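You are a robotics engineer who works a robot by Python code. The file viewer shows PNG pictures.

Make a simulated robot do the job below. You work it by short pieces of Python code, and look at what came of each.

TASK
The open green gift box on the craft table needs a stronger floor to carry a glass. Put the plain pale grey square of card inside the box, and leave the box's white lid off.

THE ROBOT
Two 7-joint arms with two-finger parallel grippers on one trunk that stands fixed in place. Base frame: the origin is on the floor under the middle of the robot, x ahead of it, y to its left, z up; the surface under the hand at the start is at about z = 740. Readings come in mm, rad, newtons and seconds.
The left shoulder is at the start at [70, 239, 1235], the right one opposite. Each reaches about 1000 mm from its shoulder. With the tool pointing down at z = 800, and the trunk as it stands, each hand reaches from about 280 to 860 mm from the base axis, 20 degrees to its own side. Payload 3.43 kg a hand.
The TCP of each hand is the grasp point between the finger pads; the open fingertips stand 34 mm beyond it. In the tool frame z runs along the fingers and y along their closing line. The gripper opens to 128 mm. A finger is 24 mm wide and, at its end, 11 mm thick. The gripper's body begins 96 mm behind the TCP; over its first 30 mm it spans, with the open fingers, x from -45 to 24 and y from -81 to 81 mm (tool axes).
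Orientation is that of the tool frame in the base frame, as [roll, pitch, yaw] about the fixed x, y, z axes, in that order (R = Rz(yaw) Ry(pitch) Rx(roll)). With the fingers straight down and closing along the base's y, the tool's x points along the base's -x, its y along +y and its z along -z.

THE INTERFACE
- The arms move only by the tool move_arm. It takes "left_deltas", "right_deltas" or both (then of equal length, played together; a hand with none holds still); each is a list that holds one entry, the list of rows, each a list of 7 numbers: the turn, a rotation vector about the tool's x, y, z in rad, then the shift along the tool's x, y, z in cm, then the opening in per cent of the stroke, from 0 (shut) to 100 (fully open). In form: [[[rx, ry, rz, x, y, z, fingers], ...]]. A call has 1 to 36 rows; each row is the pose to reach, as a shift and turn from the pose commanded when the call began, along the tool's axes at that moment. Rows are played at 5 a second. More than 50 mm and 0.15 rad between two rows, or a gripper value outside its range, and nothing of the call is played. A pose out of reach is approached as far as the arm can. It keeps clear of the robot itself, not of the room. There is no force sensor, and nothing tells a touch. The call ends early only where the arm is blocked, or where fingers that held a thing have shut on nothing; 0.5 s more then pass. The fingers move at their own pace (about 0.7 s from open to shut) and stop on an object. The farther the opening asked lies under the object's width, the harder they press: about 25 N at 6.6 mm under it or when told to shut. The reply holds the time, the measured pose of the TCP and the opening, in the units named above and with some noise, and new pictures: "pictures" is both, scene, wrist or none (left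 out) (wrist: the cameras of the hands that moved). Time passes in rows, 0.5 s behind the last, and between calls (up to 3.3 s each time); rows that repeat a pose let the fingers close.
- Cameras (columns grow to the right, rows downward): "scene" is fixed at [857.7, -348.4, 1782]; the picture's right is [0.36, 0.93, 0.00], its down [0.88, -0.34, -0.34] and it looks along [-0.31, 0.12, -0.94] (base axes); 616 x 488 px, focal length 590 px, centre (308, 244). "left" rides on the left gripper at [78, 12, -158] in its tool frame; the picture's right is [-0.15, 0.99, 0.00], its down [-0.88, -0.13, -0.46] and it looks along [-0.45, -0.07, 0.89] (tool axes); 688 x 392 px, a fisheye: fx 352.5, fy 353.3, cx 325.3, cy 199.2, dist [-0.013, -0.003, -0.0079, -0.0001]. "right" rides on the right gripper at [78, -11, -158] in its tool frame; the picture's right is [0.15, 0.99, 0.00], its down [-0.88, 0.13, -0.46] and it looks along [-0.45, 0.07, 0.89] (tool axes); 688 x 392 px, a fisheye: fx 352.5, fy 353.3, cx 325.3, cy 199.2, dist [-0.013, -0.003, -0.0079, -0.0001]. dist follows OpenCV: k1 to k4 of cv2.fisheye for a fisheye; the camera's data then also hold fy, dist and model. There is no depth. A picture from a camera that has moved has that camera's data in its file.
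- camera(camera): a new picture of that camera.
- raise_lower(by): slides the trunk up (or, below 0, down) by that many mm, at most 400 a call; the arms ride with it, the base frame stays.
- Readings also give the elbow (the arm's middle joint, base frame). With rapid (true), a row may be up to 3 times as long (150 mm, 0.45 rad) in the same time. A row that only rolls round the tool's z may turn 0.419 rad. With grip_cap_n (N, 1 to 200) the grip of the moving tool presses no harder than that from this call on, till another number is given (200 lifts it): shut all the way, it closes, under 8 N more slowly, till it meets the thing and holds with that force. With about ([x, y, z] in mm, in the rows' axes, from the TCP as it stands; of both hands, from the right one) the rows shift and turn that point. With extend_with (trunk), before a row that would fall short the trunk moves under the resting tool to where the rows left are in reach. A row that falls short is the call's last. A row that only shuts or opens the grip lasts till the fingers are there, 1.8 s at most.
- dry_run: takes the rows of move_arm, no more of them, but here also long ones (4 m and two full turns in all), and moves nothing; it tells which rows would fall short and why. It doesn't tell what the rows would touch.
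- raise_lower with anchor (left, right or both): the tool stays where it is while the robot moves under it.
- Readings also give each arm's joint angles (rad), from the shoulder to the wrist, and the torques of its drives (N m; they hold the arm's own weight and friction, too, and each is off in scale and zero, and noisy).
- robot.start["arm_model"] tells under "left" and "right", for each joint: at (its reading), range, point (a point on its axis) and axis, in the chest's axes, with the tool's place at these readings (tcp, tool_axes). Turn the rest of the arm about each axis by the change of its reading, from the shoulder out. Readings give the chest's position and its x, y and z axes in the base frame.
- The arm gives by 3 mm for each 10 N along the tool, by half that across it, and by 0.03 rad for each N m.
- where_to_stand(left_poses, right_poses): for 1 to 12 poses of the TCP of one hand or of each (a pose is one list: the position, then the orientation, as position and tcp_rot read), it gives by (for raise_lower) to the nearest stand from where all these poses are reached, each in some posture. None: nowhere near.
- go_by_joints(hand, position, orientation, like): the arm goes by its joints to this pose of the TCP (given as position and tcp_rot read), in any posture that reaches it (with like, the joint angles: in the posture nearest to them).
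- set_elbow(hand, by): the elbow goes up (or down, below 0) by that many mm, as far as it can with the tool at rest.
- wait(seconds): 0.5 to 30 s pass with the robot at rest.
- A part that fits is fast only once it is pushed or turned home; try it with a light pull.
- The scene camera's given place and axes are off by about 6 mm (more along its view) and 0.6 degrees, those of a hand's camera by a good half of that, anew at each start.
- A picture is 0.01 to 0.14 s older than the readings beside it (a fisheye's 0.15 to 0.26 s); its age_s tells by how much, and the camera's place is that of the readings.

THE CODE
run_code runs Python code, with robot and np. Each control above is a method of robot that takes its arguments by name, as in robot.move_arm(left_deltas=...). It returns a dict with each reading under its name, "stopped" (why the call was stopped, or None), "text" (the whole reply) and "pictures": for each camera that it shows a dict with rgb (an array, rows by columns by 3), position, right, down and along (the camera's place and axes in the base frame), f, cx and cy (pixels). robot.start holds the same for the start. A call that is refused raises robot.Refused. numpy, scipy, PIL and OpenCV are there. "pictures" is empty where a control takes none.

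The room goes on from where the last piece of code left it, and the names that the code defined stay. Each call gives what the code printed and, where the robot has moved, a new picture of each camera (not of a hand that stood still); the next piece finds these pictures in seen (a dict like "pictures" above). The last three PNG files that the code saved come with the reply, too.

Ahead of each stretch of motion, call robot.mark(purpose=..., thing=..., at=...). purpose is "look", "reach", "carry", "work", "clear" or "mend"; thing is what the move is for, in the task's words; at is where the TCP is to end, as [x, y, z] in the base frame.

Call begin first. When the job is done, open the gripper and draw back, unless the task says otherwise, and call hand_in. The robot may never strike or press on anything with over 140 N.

Request:
begin()

```text
The code runs in /workdir/runs/start0.
time_s: 0.0
left_position: [587.9, -43.6, 1137.0]
left_tcp_rot: [3.141, -0.003, -3.14]
left_finger_gap: 127.9
left_joint angles: [1.724, 0.161, -1.401, 1.522, -1.429, 1.77, -1.752]
left_joint torques: [22.91, 2.1, 5.66, -1.66, -0.18, 0.65, 0.66]
left_elbow: [493.4, 275.3, 1304.3]
right_position: [491.1, -501.4, 1192.7]
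right_tcp_rot: [3.14, -0.002, 3.141]
right_finger_gap: 128.1
right_joint angles: [1.826, 1.274, -1.335, 1.813, -1.37, 2.012, -2.548]
right_joint torques: [17.06, -4.97, 9.03, 0.12, -0.07, 0.31, -0.25]
right_elbow: [216.3, -640.8, 1283.5]
trunk travel left (down, up): [-715.0, 225.0]
chest position: [4.5, -2.9, 1232.7]
chest axes: [[1.0, -0.0002, -0.0039], [0.0002, 1.0, 0.002], [0.0039, -0.002, 1.0]]
at 0 s; pictures: scene, right, left
```

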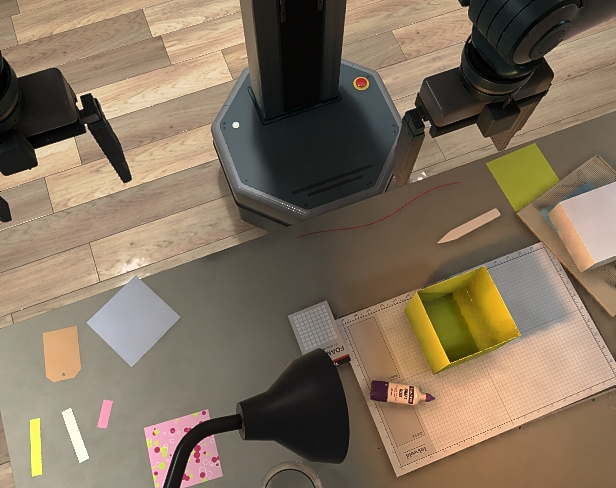

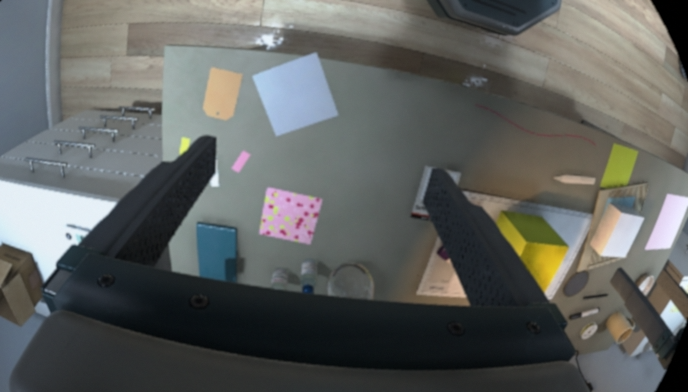

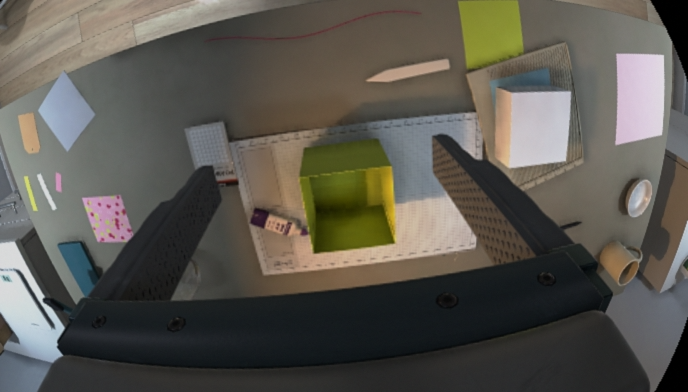

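```python
from PIL import Image
import cv2
S=robot.start
print(S.keys())
for k,p in S['pictures'].items():
    print(k,{a:(b if a!='rgb' else b.shape) for a,b in p.items()})
    Image.fromarray(p['rgb']).resize((p['rgb'].shape[1]*2,p['rgb'].shape[0]*2),Image.LANCZOS).save(f'{k}0.png')
print(S['arm_model'])
print(S['text'])
```

```text
dict_keys(['stopped', 'text', 'time_s', 'left_position', 'left_tcp_rot', 'left_finger_gap', 'left_joint angles', 'left_joint torques', 'left_elbow', 'right_position', 'right_tcp_rot', 'right_finger_gap', 'right_joint angles', 'right_joint torques', 'right_elbow', 'trunk travel left (down, up)', 'chest position', 'chest axes', 'pictures', 'arm_model'])
scene {'position': array([ 857.7, -348.4, 1782. ]), 'right': array([0.3631, 0.9317, 0.    ]), 'down': array([ 0.8775, -0.342 , -0.3362]), 'along': array([-0.3132,  0.1221, -0.9418]), 'f': 589.7, 'cx': 308.0, 'cy': 244.0, 'age_s': 0.042, 'rgb': (488, 616, 3)}
right {'position': array([ 413.7, -512.3, 1351. ]), 'right': array([-0.146 ,  0.9893,  0.0015]), 'down': array([0.881 , 0.1292, 0.4553]), 'along': array([ 0.4502,  0.0678, -0.8904]), 'f': 352.5, 'cx': 325.3, 'cy': 199.2, 'fy': 353.3, 'dist': array([-0.013 , -0.003 , -0.0079, -0.0001]), 'model': 'fisheye', 'age_s': 0.232, 'rgb': (392, 688, 3)}
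left {'position': array([ 511.9,  -33.1, 1296. ]), 'right': array([0.1448, 0.9895, 0.001 ]), 'down': array([ 0.881 , -0.1293,  0.4551]), 'along': array([ 0.4504, -0.065 , -0.8905]), 'f': 352.5, 'cx': 325.3, 'cy': 199.2, 'fy': 353.3, 'dist': array([-0.013 , -0.003 , -0.0079, -0.0001]), 'model': 'fisheye', 'age_s': 0.237, 'rgb': (392, 688, 3)}
{'left': {'at': [1.72439, 0.15987, -1.40098, 1.52158, -1.42855, 1.76889, -1.75144], 'range': [[-1.15192, 2.96706], [-0.40143, 2.56563], [-2.56563, 2.56563], [0.03491, 2.51327], [-2.86234, 2.86234], [-2.00713, 2.00713], [-3.00197, 3.00197]], 'point': [[65.2, 165.8, 0.3], [65.2, 241.9, 0.1], [190.5, 262.4, 20.0], [487.0, 278.5, 72.7], [537.6, 181.4, 99.0], [577.9, -39.1, 145.0], [578.3, -39.3, 90.0]], 'axis': [[0.0, -1.0, 0.002], [-0.1569, 0.002, 0.9876], [-0.975, -0.1594, -0.1546], [0.1812, -0.1689, -0.9688], [-0.1761, 0.9636, -0.2009], [0.9835, 0.181, 0.0061], [-0.0067, 0.003, 1.0]], 'slides': [False, False, False, False, False, False, False], 'tcp': [579.5, -39.8, -91.0], 'tool_axes': [[-1.0, -0.0013, -0.0067], [-0.0013, 1.0, -0.003], [0.0067, -0.003, -1.0]]}, 'right': {'at': [1.82527, 1.27409, -1.33448, 1.8134, -1.37061, 2.01289, -2.54783], 'range': [[-1.15192, 2.96706], [-0.40143, 2.56563], [-2.56563, 2.56563], [0.03491, 2.51327], [-2.86234, 2.86234], [-2.00713, 2.00713], [-3.00197, 3.00197]], 'point': [[65.2, -160.8, 0.9], [65.2, -236.9, 1.1], [101.5, -359.8, 11.0], [213.6, -637.2, 49.1], [309.6, -610.7, 101.6], [480.4, -494.8, 200.3], [480.8, -495.0, 145.3]], 'axis': [[0.0, -1.0, 0.002], [0.2555, -0.002, -0.9668], [0.2827, -0.9561, 0.0766], [-0.4649, -0.0667, 0.8828], [0.7465, 0.5066, 0.4314], [-0.559, 0.8292, -0.0064], [0.0069, -0.0031, -1.0]], 'slides': [False, False, False, False, False, False, False], 'tcp': [482.1, -495.5,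 -35.7], 'tool_axes': [[-1.0, 0.0005, -0.0069], [0.0006, 1.0, -0.0031], [0.0069, -0.0031, -1.0]]}}
time_s: 0.0
left_position: [587.9, -43.6, 1137.0]
left_tcp_rot: [3.141, -0.003, -3.14]
left_finger_gap: 127.9
left_joint angles: [1.724, 0.161, -1.401, 1.522, -1.429, 1.77, -1.752]
left_joint torques: [22.91, 2.1, 5.66, -1.66, -0.18, 0.65, 0.66]
left_elbow: [493.4, 275.3, 1304.3]
right_position: [491.1, -501.4, 1192.7]
right_tcp_rot: [3.14, -0.002, 3.141]
right_finger_gap: 128.1
right_joint angles: [1.826, 1.274, -1.335, 1.813, -1.37, 2.012, -2.548]
right_joint torques: [17.06, -4.97, 9.03, 0.12, -0.07, 0.31, -0.25]
right_elbow: [216.3, -640.8, 1283.5]
trunk travel left (down, up): [-715.0, 225.0]
chest position: [4.5, -2.9, 1232.7]
chest axes: [[1.0, -0.0002, -0.0039], [0.0002, 1.0, 0.002], [0.0039, -0.002, 1.0]]
at 0 s; pictures: scene0.png, right0.png, left0.png
```

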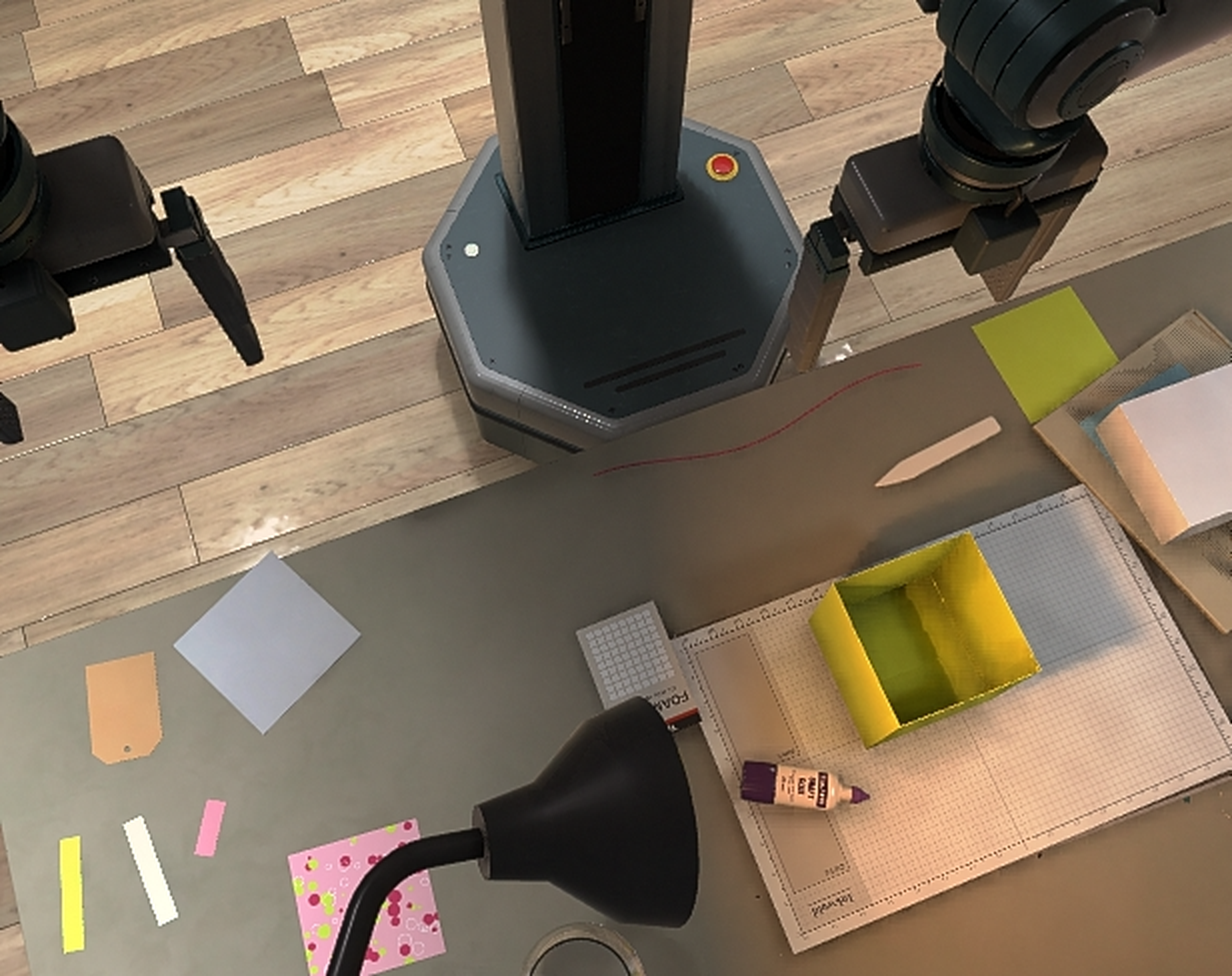

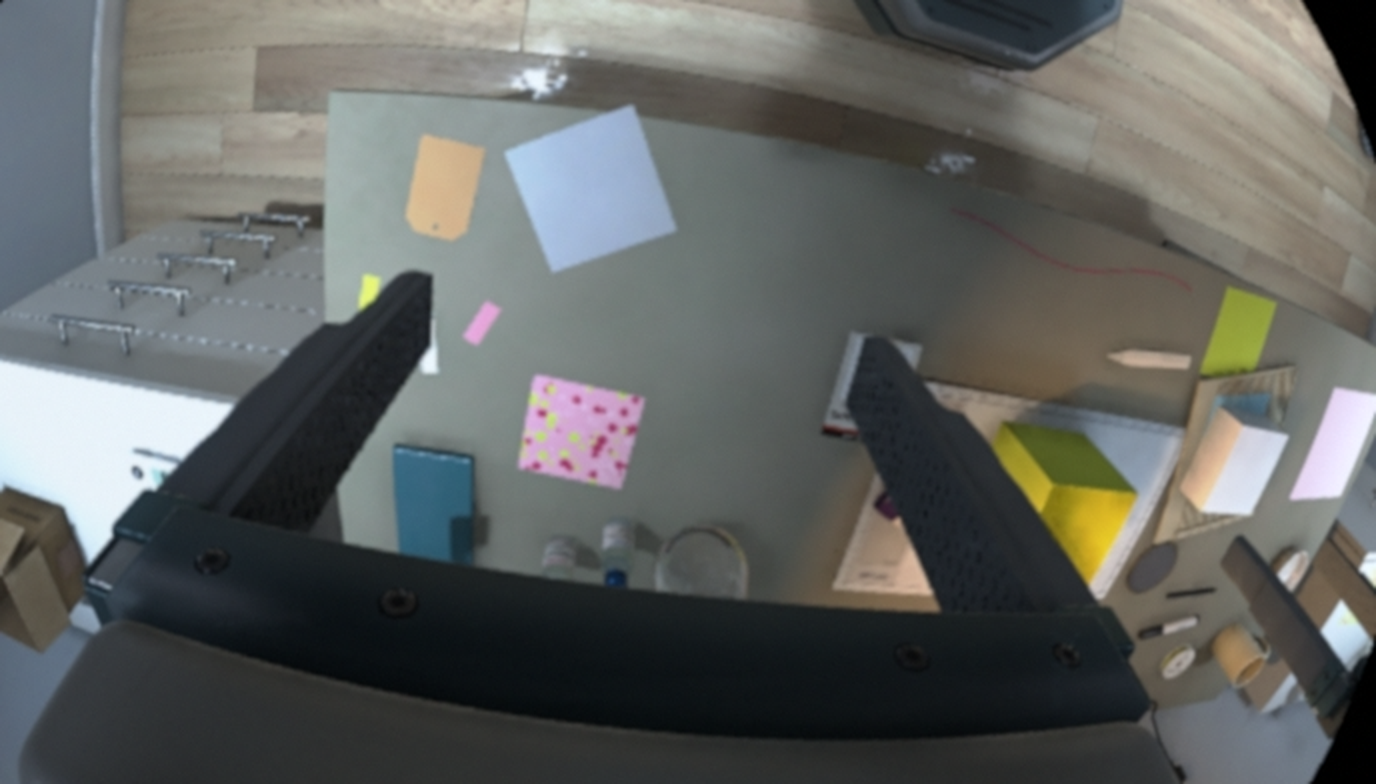

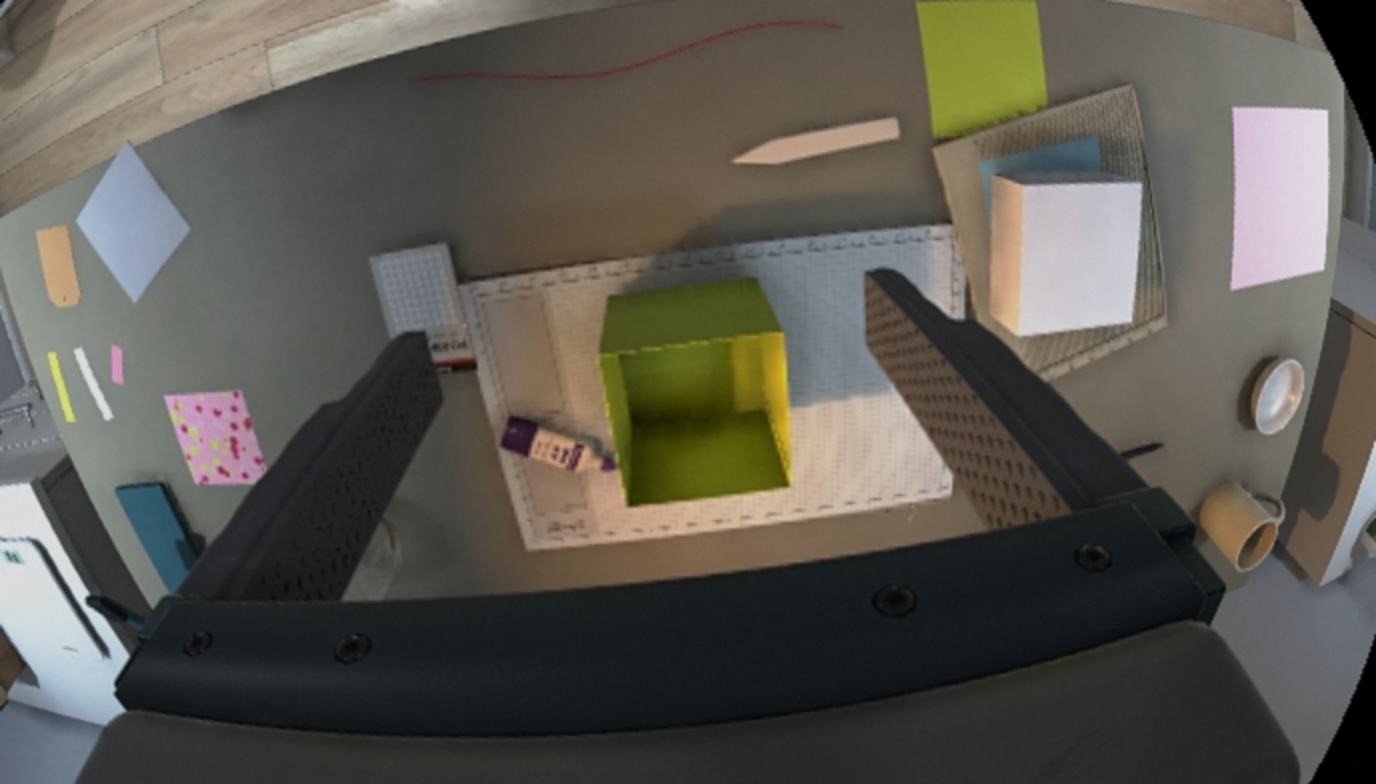

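```python
from scipy.spatial.transform import Rotation as Rot
from scipy.optimize import least_squares
np.set_printoptions(precision=1,suppress=True,linewidth=160)
def ray(p,u,v):
    if p.get('model')=='fisheye':
        K=np.array([[p['f'],0,p['cx']],[0,p['fy'],p['cy']],[0,0,1.]])
        x,y=cv2.fisheye.undistortPoints(np.array([[[u,v]]],float),K,np.array(p['dist'],float))[0,0]
    else:
        x,y=(u-p['cx'])/p['f'],(v-p['cy'])/p['f']
    d=x*p['right']+y*p['down']+p['along']
    return d/np.linalg.norm(d)
def onz(p,u,v,z):
    d=ray(p,u,v);o=p['position'];return o+d*(z-o[2])/d[2]
def proj(p,P):
    P=np.atleast_2d(np.array(P,float))-p['position']
    c=np.stack([P@p['right'],P@p['down'],P@p['along']],1)
    if p.get('model')=='fisheye':
        r=np.hypot(c[:,0],c[:,1]);th=np.arctan2(r,c[:,2]);k=p['dist']
        td=th*(1+k[0]*th**2+k[1]*th**4+k[2]*th**6+k[3]*th**8)
        return np.stack([p['cx']+p['f']*td*c[:,0]/r,p['cy']+p['fy']*td*c[:,1]/r],1)
    return np.stack([p['cx']+p['f']*c[:,0]/c[:,2],p['cy']+p['f']*c[:,1]/c[:,2]],1)
def tri(obs):
    A=np.zeros((3,3));b=np.zeros(3)
    for p,u,v in obs:
        d=ray(p,u,v);M=np.eye(3)-np.outer(d,d);A+=M;b+=M@p['position']
    X=np.linalg.solve(A,b)
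    return X,[np.linalg.norm(np.cross(X-p['position'],ray(p,u,v))).round(1) for p,u,v in obs]
def crop(p,box,s,name,gamma=1.0,grid=10):
    from PIL import ImageDraw
    im=p['rgb'] if isinstance(p,dict) else p
    im=(255*(im.astype(float)/255)**gamma).clip(0,255).astype(np.uint8)
    x0,y0,x1,y1=box
    I=Image.fromarray(im[y0:y1,x0:x1]).resize(((x1-x0)*s,(y1-y0)*s),Image.BICUBIC)
    d=ImageDraw.Draw(I)
    for x in range((x0//grid+1)*grid,x1,grid):
        X=(x-x0+.5)*s;d.line([X,0,X,8],fill='red');d.text((X+2,8),str(x),fill='red')
    for y in range((y0//grid+1)*grid,y1,grid):
        Y=(y-y0+.5)*s;d.line([0,Y,8,Y],fill='red');d.text((10,Y-4),str(y),fill='red')
    I.save(name);return I
def avgpic(cam,n=6):
    ps=[robot.camera(camera=cam)['pictures'][cam] for i in range(n)]
    p=dict(ps[-1]);p['rgb']=np.mean([q['rgb'].astype(float) for q in ps],0).round().astype(np.uint8)
    for k in ['position','right','down','along']: p[k]=np.mean([q[k] for q in ps],0)
    return p
sc0=avgpic('scene');r0=avgpic('right');l0=avgpic('left')
crop(sc0,(390,250,540,390),7,'a.png',0.8)
crop(l0,(280,125,420,265),7,'b.png',0.7)
crop(sc0,(70,260,220,380),7,'c.png')
```

```text
at 0 s; pictures: a.png, b.png, c.png
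```

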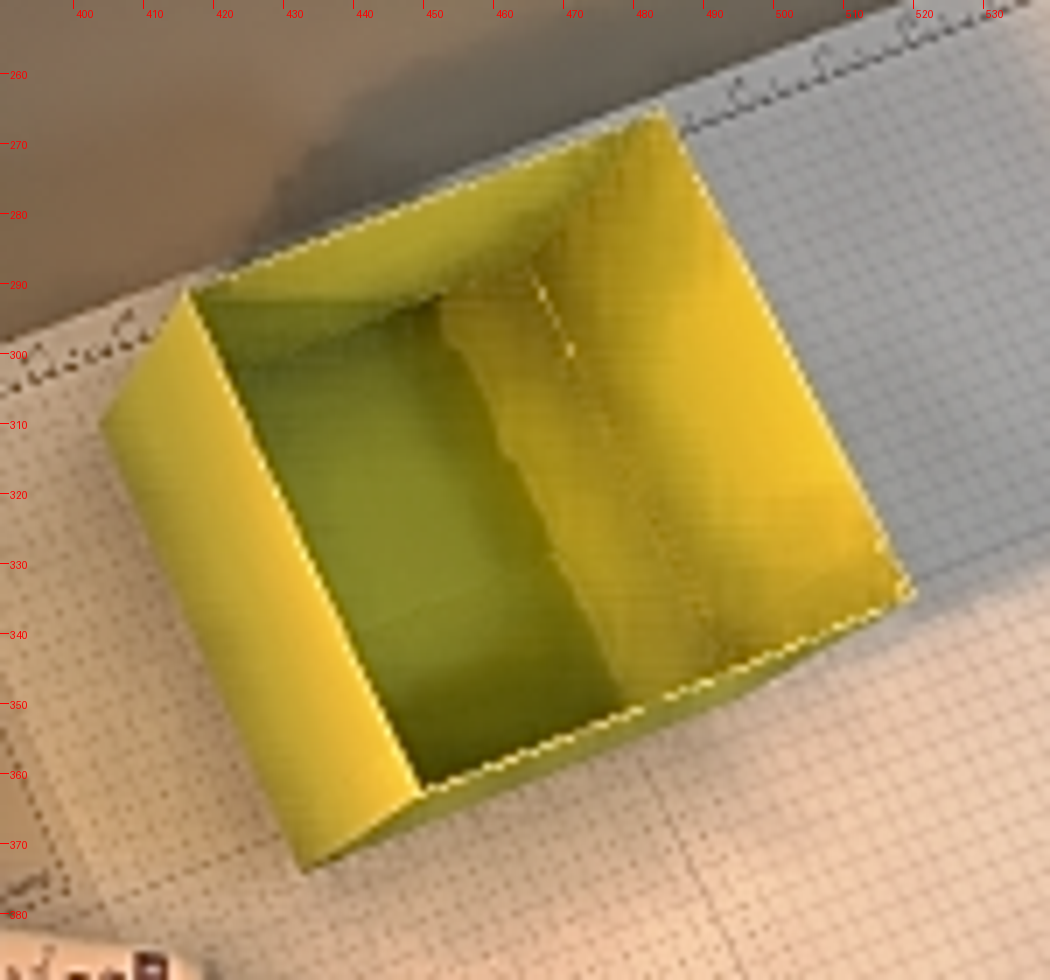

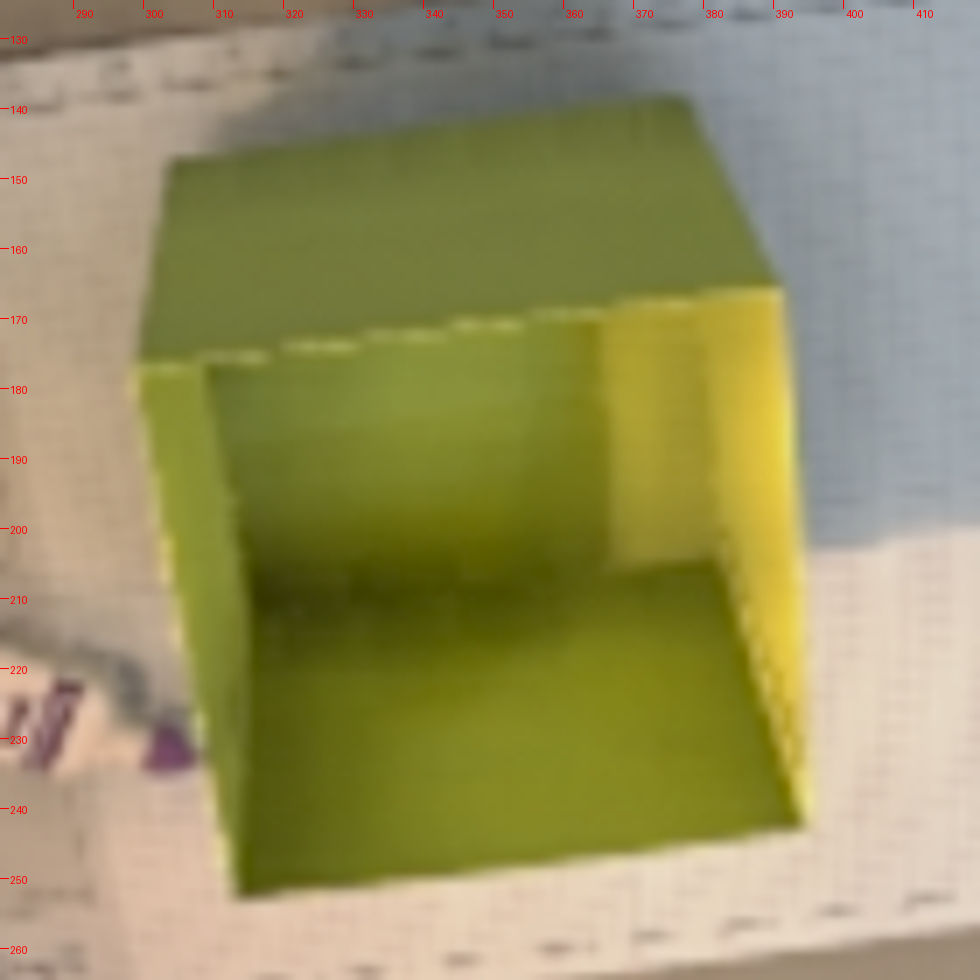

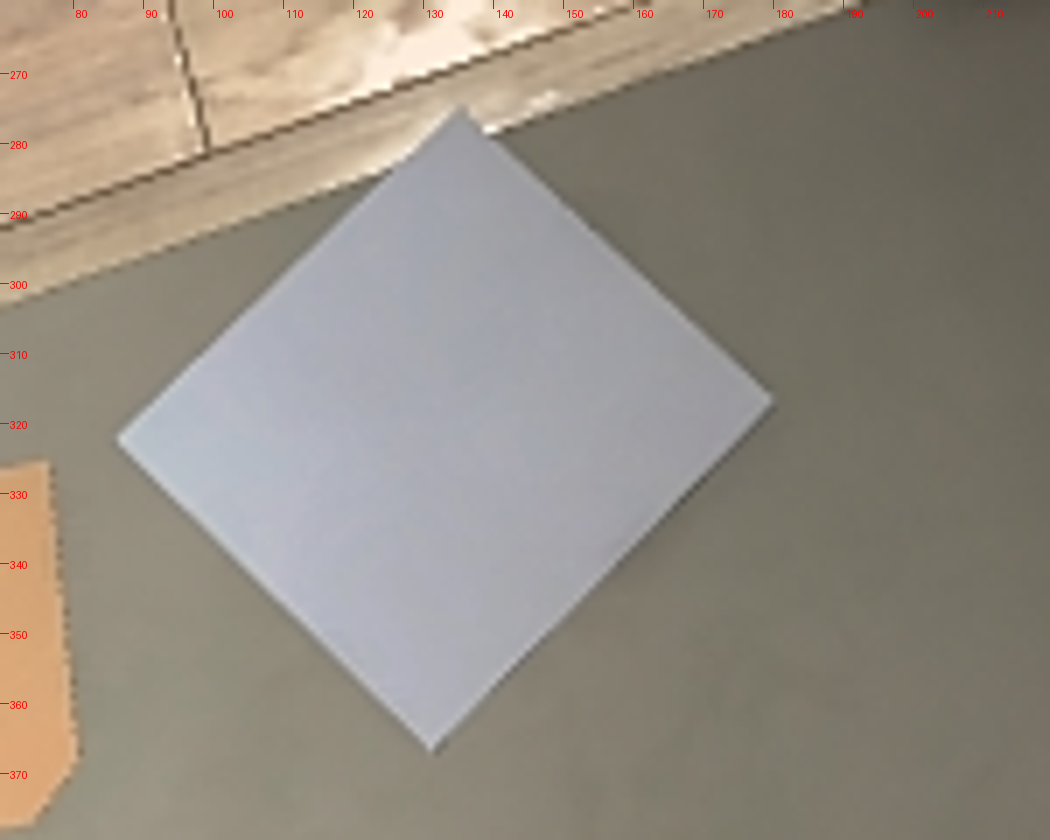

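```python
crop(r0,(190,35,350,145),7,'a.png')
crop(l0,(0,55,130,165),7,'b.png')
crop(r0,(470,180,600,300),7,'c.png')
```

```text
at 0 s; pictures: a.png, b.png, c.png
```

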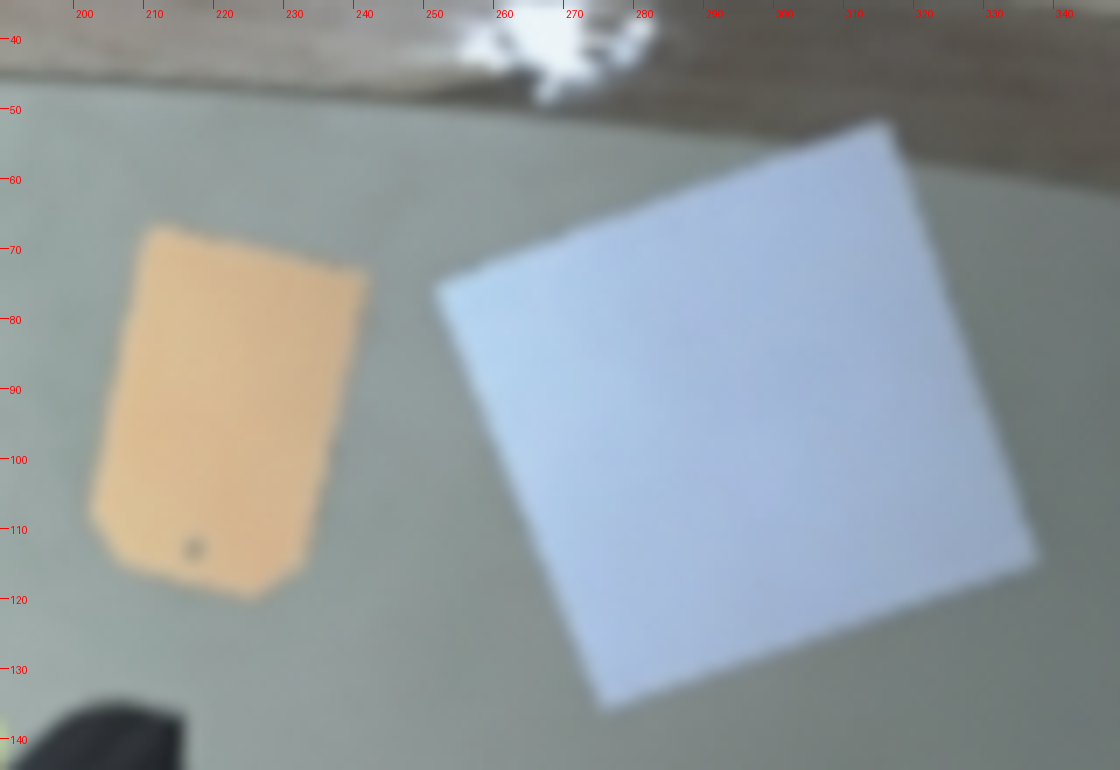

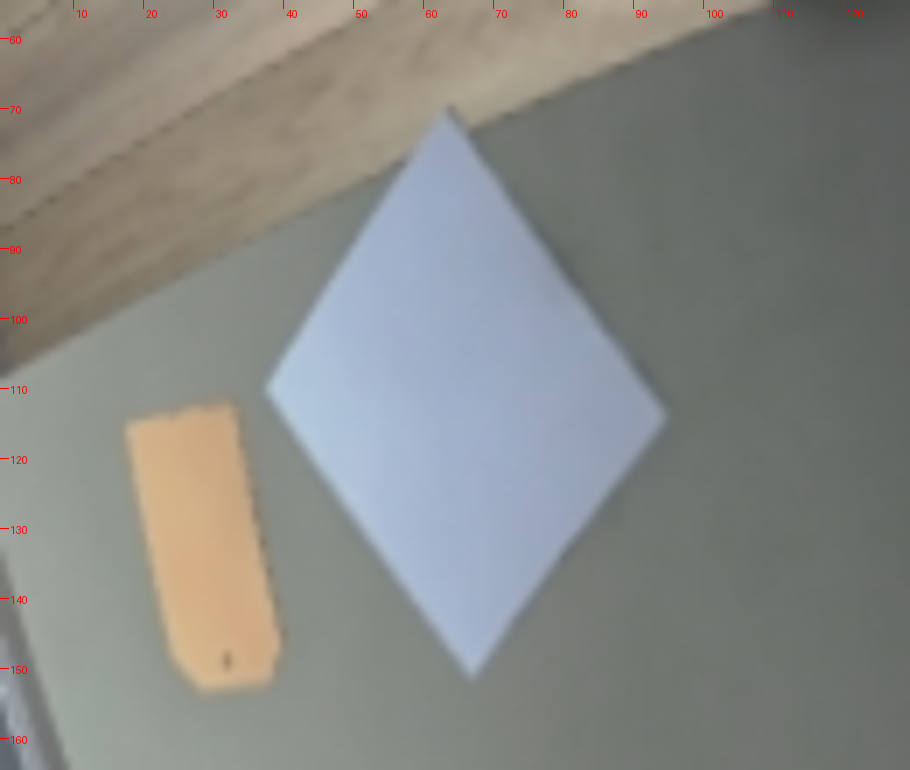

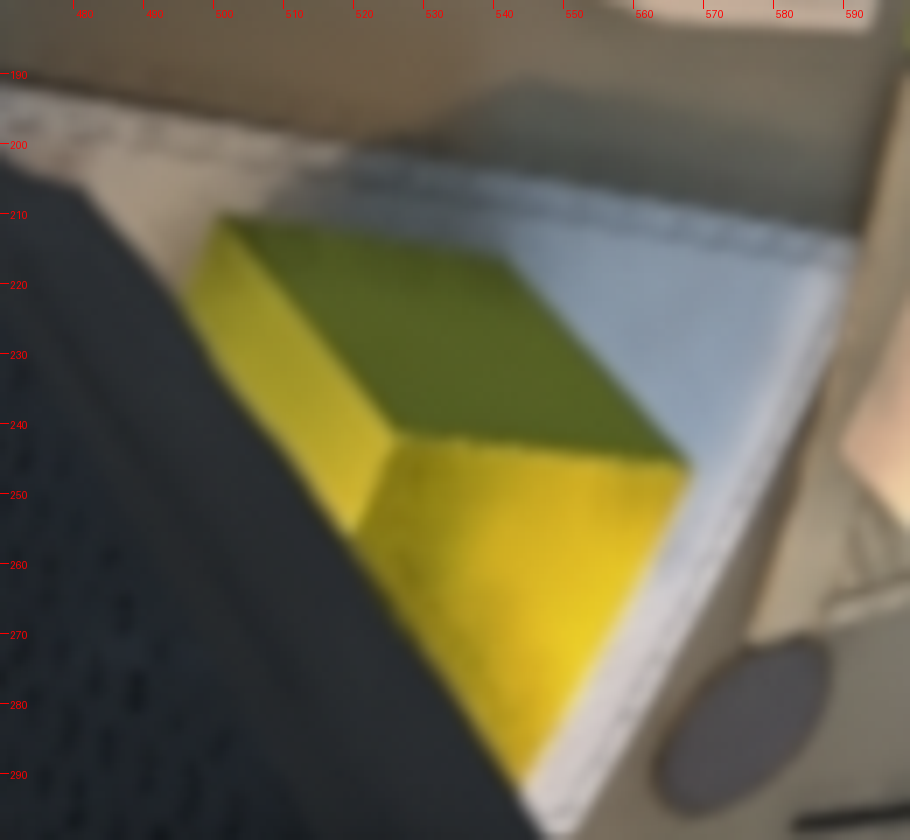

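```python
def px(o,s,X,Y): return (o[0]+X/s-.5,o[1]+Y/s-.5)
cs=[px((70,260),7,*a) for a in [(460,105),(774,400),(431,752),(116,440)]]
cr=[px((190,35),7,*a) for a in [(887,118),(1041,562),(602,713),(433,286)]]
cl=[px((0,55),7,*a) for a in [(444,102),(668,416),(473,683),(264,389)]]
C=[]
for a,b,c in zip(cs,cr,cl):
    X,e=tri([(sc0,*a),(r0,*b),(l0,*c)]);C.append(X);print(X,e,onz(sc0,*a,740),onz(r0,*b,740),onz(l0,*c,740))
print([np.linalg.norm(C[i]-C[(i+1)%4]) for i in range(4)])
# box rim: near-right, near-left, far-left, far-right
bs=[px((390,250),7,*a) for a in [(187,291),(661,108),(915,594),(421,795)]]
bl=[px((280,125),7,*a) for a in [(134,369),(784,289),(809,829),(234,900)]]
br=[px((470,180),7,*a) for a in [(396,434),(693,464)]]
B=[]
for i,(a,c) in enumerate(zip(bs,bl)):
    o=[(sc0,*a),(l0,*c)]+([(r0,*br[i])] if i<2 else [])
    X,e=tri(o);B.append(X);print(X,e)
print([np.linalg.norm(B[i]-B[(i+1)%4]) for i in range(4)])
print(tri([(sc0,*px((390,250),7,99,425)),(l0,*px((280,125),7,169,159)),(r0,*px((470,180),7,219,211))]))
print(tri([(l0,*px((280,125),7,688,92)),(r0,*px((470,180),7,505,255))]))
for a in [(0,306),(300,201),(600,96),(850,10)]:
    print('edge',onz(sc0,*px((70,260),7,*a),740))
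for a in [(0,84),(400,104),(700,136),(1100,192)]:
    print('edge r',onz(r0,*px((190,35),7,*a),740))
```

```text
[ 448.4 -526.7  740.5] [np.float64(5.6), np.float64(4.9), np.float64(2.4)] [ 451.2 -531.5  740. ] [ 447.9 -521.8  740. ] [ 446.  -527.6  740. ]
[ 554.8 -472.7  741.5] [np.float64(5.5), np.float64(5.2), np.float64(1.2)] [ 556.9 -477.9  740. ] [ 554.  -467.6  740. ] [ 553.7 -474.   740. ]
[ 610.  -578.7  741.8] [np.float64(5.1), np.float64(5.2), np.float64(1.1)] [ 611.4 -583.9  740. ] [ 609.4 -573.8  740. ] [ 609.3 -581.1  740. ]
[ 503.4 -633.1  740.5] [np.float64(5.1), np.float64(5.1), np.float64(2.2)] [ 505.7 -637.8  740. ] [ 502.8 -628.   740. ] [ 501.3 -634.9  740. ]
[np.float64(119.31564335695654), np.float64(119.48524472114367), np.float64(119.65118880302231), np.float64(119.78407765793136)]
[689.9 -94.9 871.4] [np.float64(3.9), np.float64(0.9), np.float64(3.2)]
[690.5  26.8 870.6] [np.float64(4.3), np.float64(2.1), np.float64(2.5)]
[814.   25.9 868.6] [np.float64(1.8), np.float64(1.8)]
[814.1 -96.7 868. ] [np.float64(1.2), np.float64(1.2)]
[np.float64(121.72222826563569), np.float64(123.57703255435382), np.float64(122.56527588757206), np.float64(124.26073566563548)]
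(array([690.3, -95.3, 747.5]), [np.float64(5.7), np.float64(1.0), np.float64(4.9)])
(array([688.4,  27.6, 751.1]), [np.float64(0.7), np.float64(0.7)])
edge [ 460.4 -657.1  740. ]
edge [ 461.3 -577.5  740. ]
edge [ 462.2 -496.5  740. ]
edge [ 463.3 -428.   740. ]
edge r [ 458.3 -747.3  740. ]
edge r [ 457.5 -641.1  740. ]
edge r [ 458.2 -566.2  740. ]
edge r [ 458.4 -468.   740. ]
at 0 s; pictures: none, as the robot has not moved
```

```python
from scipy.spatial.transform import Slerp, RotationSpline
from scipy.interpolate import PchipInterpolator, CubicSpline
r=robot.camera(camera='right');print(r['text']);print(r.keys())
def Rof(e): return Rot.from_euler('xyz',e).as_matrix()
def Rz(d): return Rot.from_euler('z',d,degrees=True).as_matrix()
def Ry(d): return Rot.from_euler('y',d,degrees=True).as_matrix()
def Rx(d): return Rot.from_euler('x',d,degrees=True).as_matrix()
RD=np.diag([-1.,1,-1])
cmd={h:(np.array(S[h+'_position'],float),Rof(S[h+'_tcp_rot'])) for h in ['left','right']}
grip={'left':100.,'right':100.}
def torows(h,poses,base=None):
    p0,R0=base or cmd[h]
    return [[*map(float,Rot.from_matrix(R0.T@R).as_rotvec()),*map(float,R0.T@(np.array(p,float)-p0)/10),float(np.clip(g,0,100))] for p,R,g in poses]
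RV=Rz(-90)@RD   # down, closing along x
RH=Ry(-90)@RV   # level, pointing ahead
print(RH)
plan=[([545,-545,830],Rz(-25)@RD,35),([545,-545,773],Rz(-25)@RD,35),([500,-550,773],Rz(-52)@RD,35),([490,-550,810],Rz(-52)@RD,35),
([420,-550,830],Ry(-45)@RV,35),([370,-550,742],RH,35),([415,-550,742],RH,0),([415,-550,800],RH,0),([550,-250,1000],Ry(-45)@RV,0),([752,-35,1020],Rz(25)@RV,0),([752,-35,880],Rz(25)@RV,0),([752,-35,880],RV,0),([750,-35,855],Ry(-30)@RV,0)]
print(robot.dry_run(right_deltas=[torows('right',plan)])['text'])
for k in range(4):
    p=robot.camera(camera='right')['pictures']['right'];print(p['position'],p['along'].tolist(),p['right'].tolist())
```

```text
taken
dict_keys(['stopped', 'text', 'taken', 'pictures'])
[[-0.  0.  1.]
 [ 1.  0.  0.]
 [-0.  1. -0.]]
right hand would fall short: row 6, 7, 8, 9, 10, 11, 12, 13 (row 6: joint 3, 5 at its end (1 is at the shoulder); short by 101.0 mm and 0.873 rad; another posture of the arm reaches the last pose; with extend_with the robot looks for a place from which the rows are in reach)
[ 413.7 -512.3 1351. ] [0.4502, 0.0678, -0.8904] [-0.146, 0.9893, 0.0015]
[ 413.7 -512.3 1351. ] [0.4502, 0.0678, -0.8904] [-0.146, 0.9893, 0.0015]
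[ 413.7 -512.3 1351. ] [0.4502, 0.0678, -0.8904] [-0.146, 0.9893, 0.0015]
[ 413.7 -512.3 1351. ] [0.4502, 0.0678, -0.8904] [-0.146, 0.9893, 0.0015]
at 0 s; pictures: scene
```

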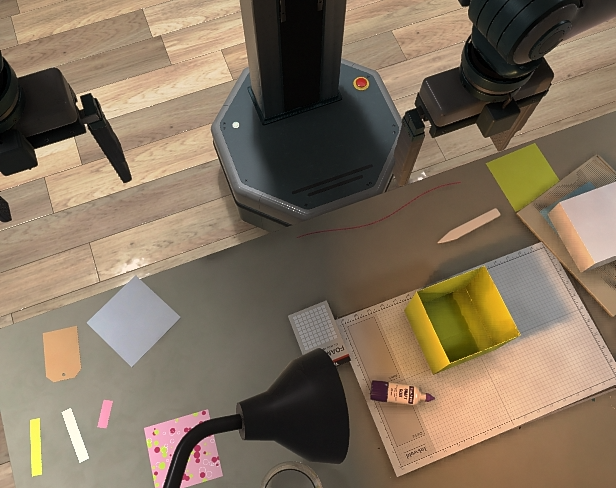

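```python
AM=S['arm_model'];chestP=np.array(S['chest position']);chestR=np.array(S['chest axes']).T
def fk(h,q,dz=0):
    m=AM[h];R=np.eye(3);t=np.zeros(3);pts=[];axs=[]
    for i in range(7):
        a=np.array(m['axis'][i]);a=a/np.linalg.norm(a);p=np.array(m['point'][i])
        pts.append(R@p+t);axs.append(R@a)
        Ri=cv2.Rodrigues(a*(q[i]-m['at'][i]))[0]
        t=R@(p-Ri@p)+t;R=R@Ri
    c=chestP+[0,0,dz]
    return chestR@(R@np.array(m['tcp'])+t)+c,chestR@R@np.array(m['tool_axes']).T,np.array(pts)@chestR.T+c,np.array(axs)@chestR.T
qR=np.array(S['right_joint angles']);qL=np.array(S['left_joint angles'])
print(fk('right',qR)[:2])
rng=np.array(AM['right']['range'])
def ik(h,p,R,q0,dz=0,w=1.0):
    def f(q):
        P,RR,_,_=fk(h,q,dz)
        return np.r_[P-p,300*Rot.from_matrix(RR@R.T).as_rotvec(),w*(q-q0)]
    s=least_squares(f,np.clip(q0,rng[:,0]+.051,rng[:,1]-.051),bounds=(rng[:,0]+.05,rng[:,1]-.05))
    return s.x,np.linalg.norm(s.fun[:6])
np.set_printoptions(precision=2)
q=qR.copy();pp,RR=cmd['right']
for p,R,g in plan:
    sl=Slerp([0,1],Rot.from_matrix([RR,R]))
    for t in np.linspace(0.2,1,5):
        q,e=ik('right',pp+(np.array(p)-pp)*t,sl(t).as_matrix(),q)
    pp,RR=np.array(p),R
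    print(p,q,round(e,1),fk('right',q)[2][3].round())
rs=np.random.RandomState(0)
for nm,R in [('camleft',RH),('camleft27',Rz(27)@RH)]:
  for dz in [0,-200]:
    print(nm,dz)
    for k in range(10):
        q,e=ik('right',np.array([390,-560,742]),R,rs.uniform(rng[:,0],rng[:,1]),dz,w=0.3)
        if e<1: print(q,fk('right',q,dz)[2][3].round())
```

```text
(array([ 486.5, -498.3, 1194.3]), array([[-1.,  0.,  0.],
       [ 0.,  1., -0.],
       [-0., -0., -1.]]))
[545, -545, 830] [ 1.27  1.22 -1.62  1.58 -1.68  1.24 -2.33] 0.0 [ 238. -631. 1179.]
[545, -545, 773] [ 1.18  1.17 -1.65  1.5  -1.7   1.13 -2.34] 0.0 [ 251. -622. 1156.]
[500, -550, 773] [ 1.15  1.27 -1.65  1.63 -1.74  1.1  -1.83] 0.0 [ 214. -639. 1166.]
[490, -550, 810] [ 1.2   1.32 -1.63  1.71 -1.73  1.17 -1.81] 0.0 [ 196. -647. 1182.]
[420, -550, 830] [ 1.84  1.84 -2.52  2.14 -2.81  0.45 -0.51] 7.9 [ -13. -658. 1183.]
[370, -550, 742] [ 2.33  2.52 -2.52  1.83 -0.94  0.44 -2.95] 139.3 [-156. -506.  982.]
[415, -550, 742] [ 2.44  2.52 -2.52  1.75 -0.98  0.53 -2.95] 142.0 [-126. -506.  959.]
[415, -550, 800] [ 2.39  2.52 -2.52  1.88 -0.95  0.4  -2.95] 105.5 [-141. -506.  970.]
[550, -250, 1000] [ 2.92  2.52 -2.52  2.46 -2.    1.39 -1.44] 211.4 [  20. -506.  900.]
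[752, -35, 1020] [ 1.69  0.11 -1.78  0.94 -1.36  1.48 -1.2 ] 0.0 [ 497. -256. 1278.]
[752, -35, 880] [ 1.51  0.08 -1.84  0.87 -1.44  1.32 -1.22] 0.0 [ 498. -243. 1196.]
[752, -35, 880] [ 1.51  0.08 -1.86  0.87 -1.43  1.31 -0.79] 0.0 [ 498. -242. 1198.]
[750, -35, 855] [ 1.53  0.23 -2.    1.43 -2.13  1.01 -0.08] 0.0 [ 493. -308. 1203.]
camleft 0
[ 0.19  1.24 -1.59  1.56 -1.51 -1.42 -1.9 ] [ 100. -635. 1067.]
[-0.12 -0.04  1.17  1.56  1.71 -1.18 -0.1 ] [  29. -252.  805.]
[ 0.51 -0.02  2.03  1.56  1.02 -1.96 -0.26] [ 265. -260.  851.]
[-0.46  1.12 -0.66  1.56 -1.79 -1.08 -1.87] [   3. -617. 1039.]
[ 0.51 -0.02  2.03  1.56  1.02 -1.96 -0.26] [ 265. -260.  851.]
[-0.66  0.76  0.    1.56 -2.39 -0.67 -1.56] [ -96. -535.  968.]
camleft -200
[ 2.3   1.35  2.52  2.11 -1.37 -1.56 -1.97] [ 144. -662. 1064.]
[-0.12  1.7  -1.21  2.11 -1.43 -1.37 -2.  ] [  84. -669. 1054.]
[-1.1   0.88  0.49  2.11  1.29  0.42  1.22] [-149. -581.  890.]
[ 0.07 -0.04  1.38  2.11 -1.73  1.45 -2.62] [ 107. -254.  605.]
[-0.58  0.3   0.82  2.11  1.75 -0.54  0.51] [-131. -388.  684.]
[2.43 1.38 2.42 2.11 1.75 1.51 1.16] [ 128. -664. 1062.]
[ 0.44  1.69 -1.71  2.11  1.68  1.29  1.13] [  58. -669. 1047.]
[-0.77  0.49  0.68  2.11 -0.98  0.24 -2.95] [-168. -459.  750.]
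[-0.73  0.45  0.71  2.11  2.02 -0.3   0.31] [-164. -444.  736.]
camleft27 0
[ 0.18  0.16  1.52  1.25  1.33 -1.96 -0.16] [ 148. -340.  823.]
[ 0.18  0.16  1.52  1.25  1.33 -1.96 -0.16] [ 148. -340.  823.]
[-0.5   0.98 -0.23  1.25 -2.81 -1.04 -1.07] [ -20. -592. 1004.]
[ 0.41  1.24 -1.85  1.25  1.19  1.44  1.64] [ 129. -635. 1075.]
[ 0.15  1.25 -1.46  1.25  1.05  1.35  1.68] [  98. -636. 1068.]
[-0.23  1.19 -0.88  1.25  0.82  1.21  1.79] [  49. -629. 1052.]
camleft27 -200
[ 0.21  0.18  1.44  1.81 -1.58  1.96 -2.66] [ 160. -350.  628.]
[-0.15  0.28  1.14  1.81  1.82 -1.51  0.42] [  23. -388.  633.]
[-0.86  0.8   0.65  1.81  2.81 -0.74 -0.31] [-129. -560.  828.]
[ 0.42  1.71 -1.62  1.81 -2.04 -1.19 -1.49] [  57. -669. 1057.]
[ 0.21  0.18  1.44  1.81  1.56 -1.96  0.48] [ 160. -350.  628.]
[ 0.78  1.72 -1.93  1.81  1.04  1.14  1.69] [  38. -668. 1049.]
[2.72 1.39 2.21 1.81 1.22 1.35 1.58] [ 109. -666. 1072.]
[ 0.36  1.71 -1.57  1.81  1.1   1.2   1.65] [  60. -669. 1058.]
[ 0.22  1.71 -1.45  1.81  1.12  1.23  1.63] [  68. -669. 1061.]
[2.76 1.39 2.18 1.81 1.21 1.34 1.58] [ 105. -666. 1072.]
at 0 s; pictures: none, as the robot has not moved
```

```python
qa,e=ik('right',np.array([490,-550,815]),Rz(-52)@RD,np.array([1.2,1.32,-1.63,1.71,-1.73,1.17,-1.81]))
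qb,e=ik('right',np.array([365,-550,745]),RH,np.array([0.19,1.3,-1.59,1.56,-1.51,-1.42,-1.9]))
qc,e=ik('right',np.array([415,-550,800]),RH,qb)
qd,e=ik('right',np.array([752,-35,1040]),Rz(25)@RV,np.array([1.69,0.11,-1.6,0.94,-1.36,1.48,-1.2]))
print(qa,qb,qc,qd)
def jl(qa,qb,n,g,show=True):
    out=[]
    for t in np.linspace(0,1,n+1)[1:]:
        P,R,pts,_=fk('right',qa+(qb-qa)*t);R=Rot.from_matrix(R).as_matrix();out.append((P,R,g))
        if show: print(P.round(),R[:,2],R[:,1],pts[3].round(),pts[5].round())
    return out
p1=jl(qa,qb,10,35);print();p2=jl(qc,qd,10,0)
plan2=plan[:4]+p1+plan[6:8]+p2+plan[10:]
print(robot.dry_run(right_deltas=[torows('right',plan2)])['text'])
```

```text
[ 1.21  1.33 -1.63  1.72 -1.73  1.18 -1.81] [ 0.15  1.25 -1.61  1.61 -1.52 -1.47 -1.93] [ 0.24  1.35 -1.56  1.75 -1.47 -1.34 -1.98] [ 1.68  0.11 -1.69  0.93 -1.42  1.55 -1.2 ]
[ 503. -522.  774.] [ 0.13  0.12 -0.98] [0.78 0.6  0.18] [ 192. -647. 1169.] [ 472. -550. 1007.]
[ 511. -497.  743.] [ 0.26  0.23 -0.94] [0.76 0.55 0.35] [ 187. -646. 1155.] [ 449. -550.  964.]
[ 515. -478.  720.] [ 0.4   0.31 -0.86] [0.72 0.47 0.5 ] [ 180. -645. 1141.] [ 421. -550.  924.]
[ 515. -466.  705.] [ 0.53  0.36 -0.77] [0.67 0.38 0.64] [ 172. -644. 1128.] [ 390. -550.  887.]
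[ 509. -463.  697.] [ 0.66  0.37 -0.66] [0.6  0.28 0.75] [ 162. -642. 1115.] [ 354. -550.  853.]
[ 496. -468.  696.] [ 0.77  0.35 -0.54] [0.5  0.18 0.84] [ 151. -641. 1104.] [ 315. -550.  822.]
[ 476. -481.  700.] [ 0.87  0.29 -0.41] [0.39 0.1  0.91] [ 139. -640. 1093.] [ 272. -550.  796.]
[ 448. -500.  710.] [ 0.94  0.21 -0.27] [0.27 0.04 0.96] [ 125. -639. 1084.] [ 227. -550.  774.]
[ 411. -524.  725.] [ 0.98  0.11 -0.14] [0.14 0.   0.99] [ 109. -638. 1076.] [ 179. -550.  757.]
[ 365. -550.  745.] [ 1.  0. -0.] [ 0. -0.  1.] [  93. -637. 1070.] [ 129. -550.  745.]

[ 485. -487.  746.] [ 0.98  0.13 -0.13] [ 0.14 -0.1   0.98] [ 135. -633. 1072.] [ 253. -518.  776.]
[ 553. -415.  709.] [ 0.93  0.28 -0.25] [ 0.3  -0.15  0.94] [ 180. -608. 1042.] [ 334. -480.  769.]
[ 615. -341.  693.] [ 0.84  0.41 -0.36] [ 0.46 -0.15  0.88] [ 234. -578. 1025.] [ 418. -437.  779.]
[ 669. -268.  695.] [ 0.71  0.51 -0.48] [ 0.6  -0.09  0.8 ] [ 291. -543. 1023.] [ 501. -389.  807.]
[ 712. -201.  715.] [ 0.57  0.58 -0.59] [0.71 0.01 0.7 ] [ 347. -503. 1037.] [ 578. -337.  854.]
[ 744. -145.  752.] [ 0.42  0.58 -0.7 ] [0.8  0.14 0.59] [ 399. -459. 1065.] [ 646. -281.  918.]
[ 765. -101.  804.] [ 0.27  0.51 -0.81] [0.85 0.27 0.46] [ 443. -411. 1106.] [ 700. -222.  995.]
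[773. -69. 870.] [ 0.15  0.39 -0.91] [0.88 0.37 0.31] [ 475. -361. 1158.] [ 737. -161. 1084.]
[769. -48. 949.] [ 0.06  0.21 -0.97] [0.89 0.43 0.15] [ 493. -310. 1216.] [ 755.  -98. 1179.]
[ 752.  -35. 1040.] [ 0.  0. -1.] [0.91 0.42 0.  ] [ 497. -257. 1278.] [ 752.  -35. 1276.]
right hand would fall short: row 29 (row 29: the arm would meet the other arm; short by 21.0 mm and 0.471 rad; another posture of the arm reaches the last pose; with extend_with the robot looks for a place from which the rows are in reach)
at 0 s; pictures: scene
```

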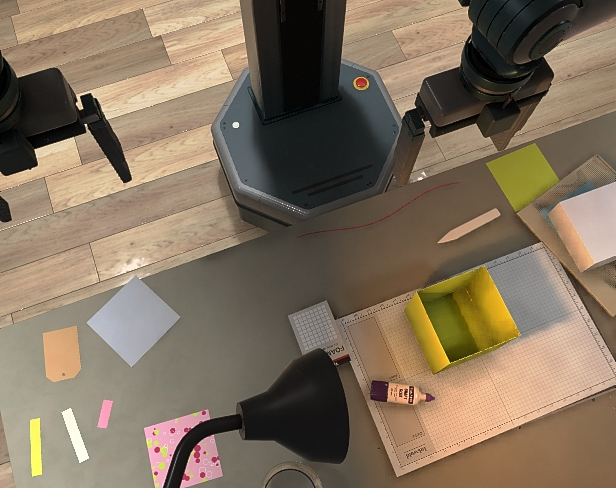

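```python
def ease(n):
    t=np.arange(1,n+1)/n
    return t*t*(3-2*t)
def line(h,p,R,g,n,start=None):
    p0,R0,g0=start or (*cmd[h],grip[h])
    sl=Slerp([0,1],Rot.from_matrix([R0,R]))
    return [(np.array(p0)+(np.array(p,float)-p0)*s,sl(min(s,1)).as_matrix(),g0+(g-g0)*s) for s in ease(n)]
log=[]
def go(right=None,left=None,**kw):
    a={}
    if right: a['right_deltas']=[torows('right',right)]
    if left: a['left_deltas']=[torows('left',left)]
    r=robot.move_arm(**a,**kw);log.append(r)
    for h,ps in (('right',right),('left',left)):
        if ps:
            cmd[h]=(np.array(ps[-1][0],float),ps[-1][1]);grip[h]=ps[-1][2]
            print(h,'pos',r[h+'_position'],'err',np.array(r[h+'_position'])-cmd[h][0],'rot err deg',np.degrees(Rot.from_matrix(Rof(r[h+'_tcp_rot'])@cmd[h][1].T).as_rotvec()),'gap',r[h+'_finger_gap'])
            print(' q',r[h+'_joint angles'],'tau',r[h+'_joint torques'],'elbow',r[h+'_elbow'])
    print('stopped',r['stopped'],'t',r['time_s'],'chest',r['chest position'])
    if r['stopped']: print(r['text'])
    return r
robot.mark(purpose='reach',thing='plain pale grey square of card',at=[545,-545,774])
r=go(right=line('right',[545,-545,815],Rz(-20)@RD,35,13))
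print(r['text'])
r1=avgpic('right');sc1=avgpic('scene');l1=avgpic('left');rd1=r
Image.fromarray(r1['rgb']).resize((1376,784),Image.BICUBIC).save('a.png')
```

```text
right pos [546.0, -543.2, 814.2] err [ 1.   1.8 -0.8] rot err deg [-0.09  0.03  0.08] gap 45.9
 q [1.225, 1.216, -1.593, 1.58, -1.705, 1.222, -2.407] tau [19.59, 7.85, 9.48, 1.71, -0.14, 0.42, -0.17] elbow [237.0, -632.9, 1173.0]
stopped None t 3.8 chest [4.6, -2.1, 1232.0]
time_s: 3.8
left_position: [587.9, -43.6, 1137.0]
left_tcp_rot: [3.141, -0.003, -3.14]
left_finger_gap: 127.9
left_joint angles: [1.726, 0.159, -1.4, 1.52, -1.428, 1.772, -1.752]
left_joint torques: [21.51, 3.26, 6.4, -1.78, -0.26, 0.59, 0.75]
left_elbow: [494.0, 276.8, 1303.0]
right_position: [546.0, -543.2, 814.2]
right_tcp_rot: [-3.14, 0.0, 2.794]
right_finger_gap: 45.9
right_joint angles: [1.225, 1.216, -1.593, 1.58, -1.705, 1.222, -2.407]
right_joint torques: [19.59, 7.85, 9.48, 1.71, -0.14, 0.42, -0.17]
right_elbow: [237.0, -632.9, 1173.0]
right joints allow a turn about the tool's z of: [5.411, -0.524]
trunk travel left (down, up): [-715.0, 225.0]
chest position: [4.6, -2.1, 1232.0]
chest axes: [[1.0, 0.0, -0.004], [0.0, 1.0, 0.0021], [0.004, -0.0021, 1.0]]
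at 4 s; pictures: scene, right, a.png
```

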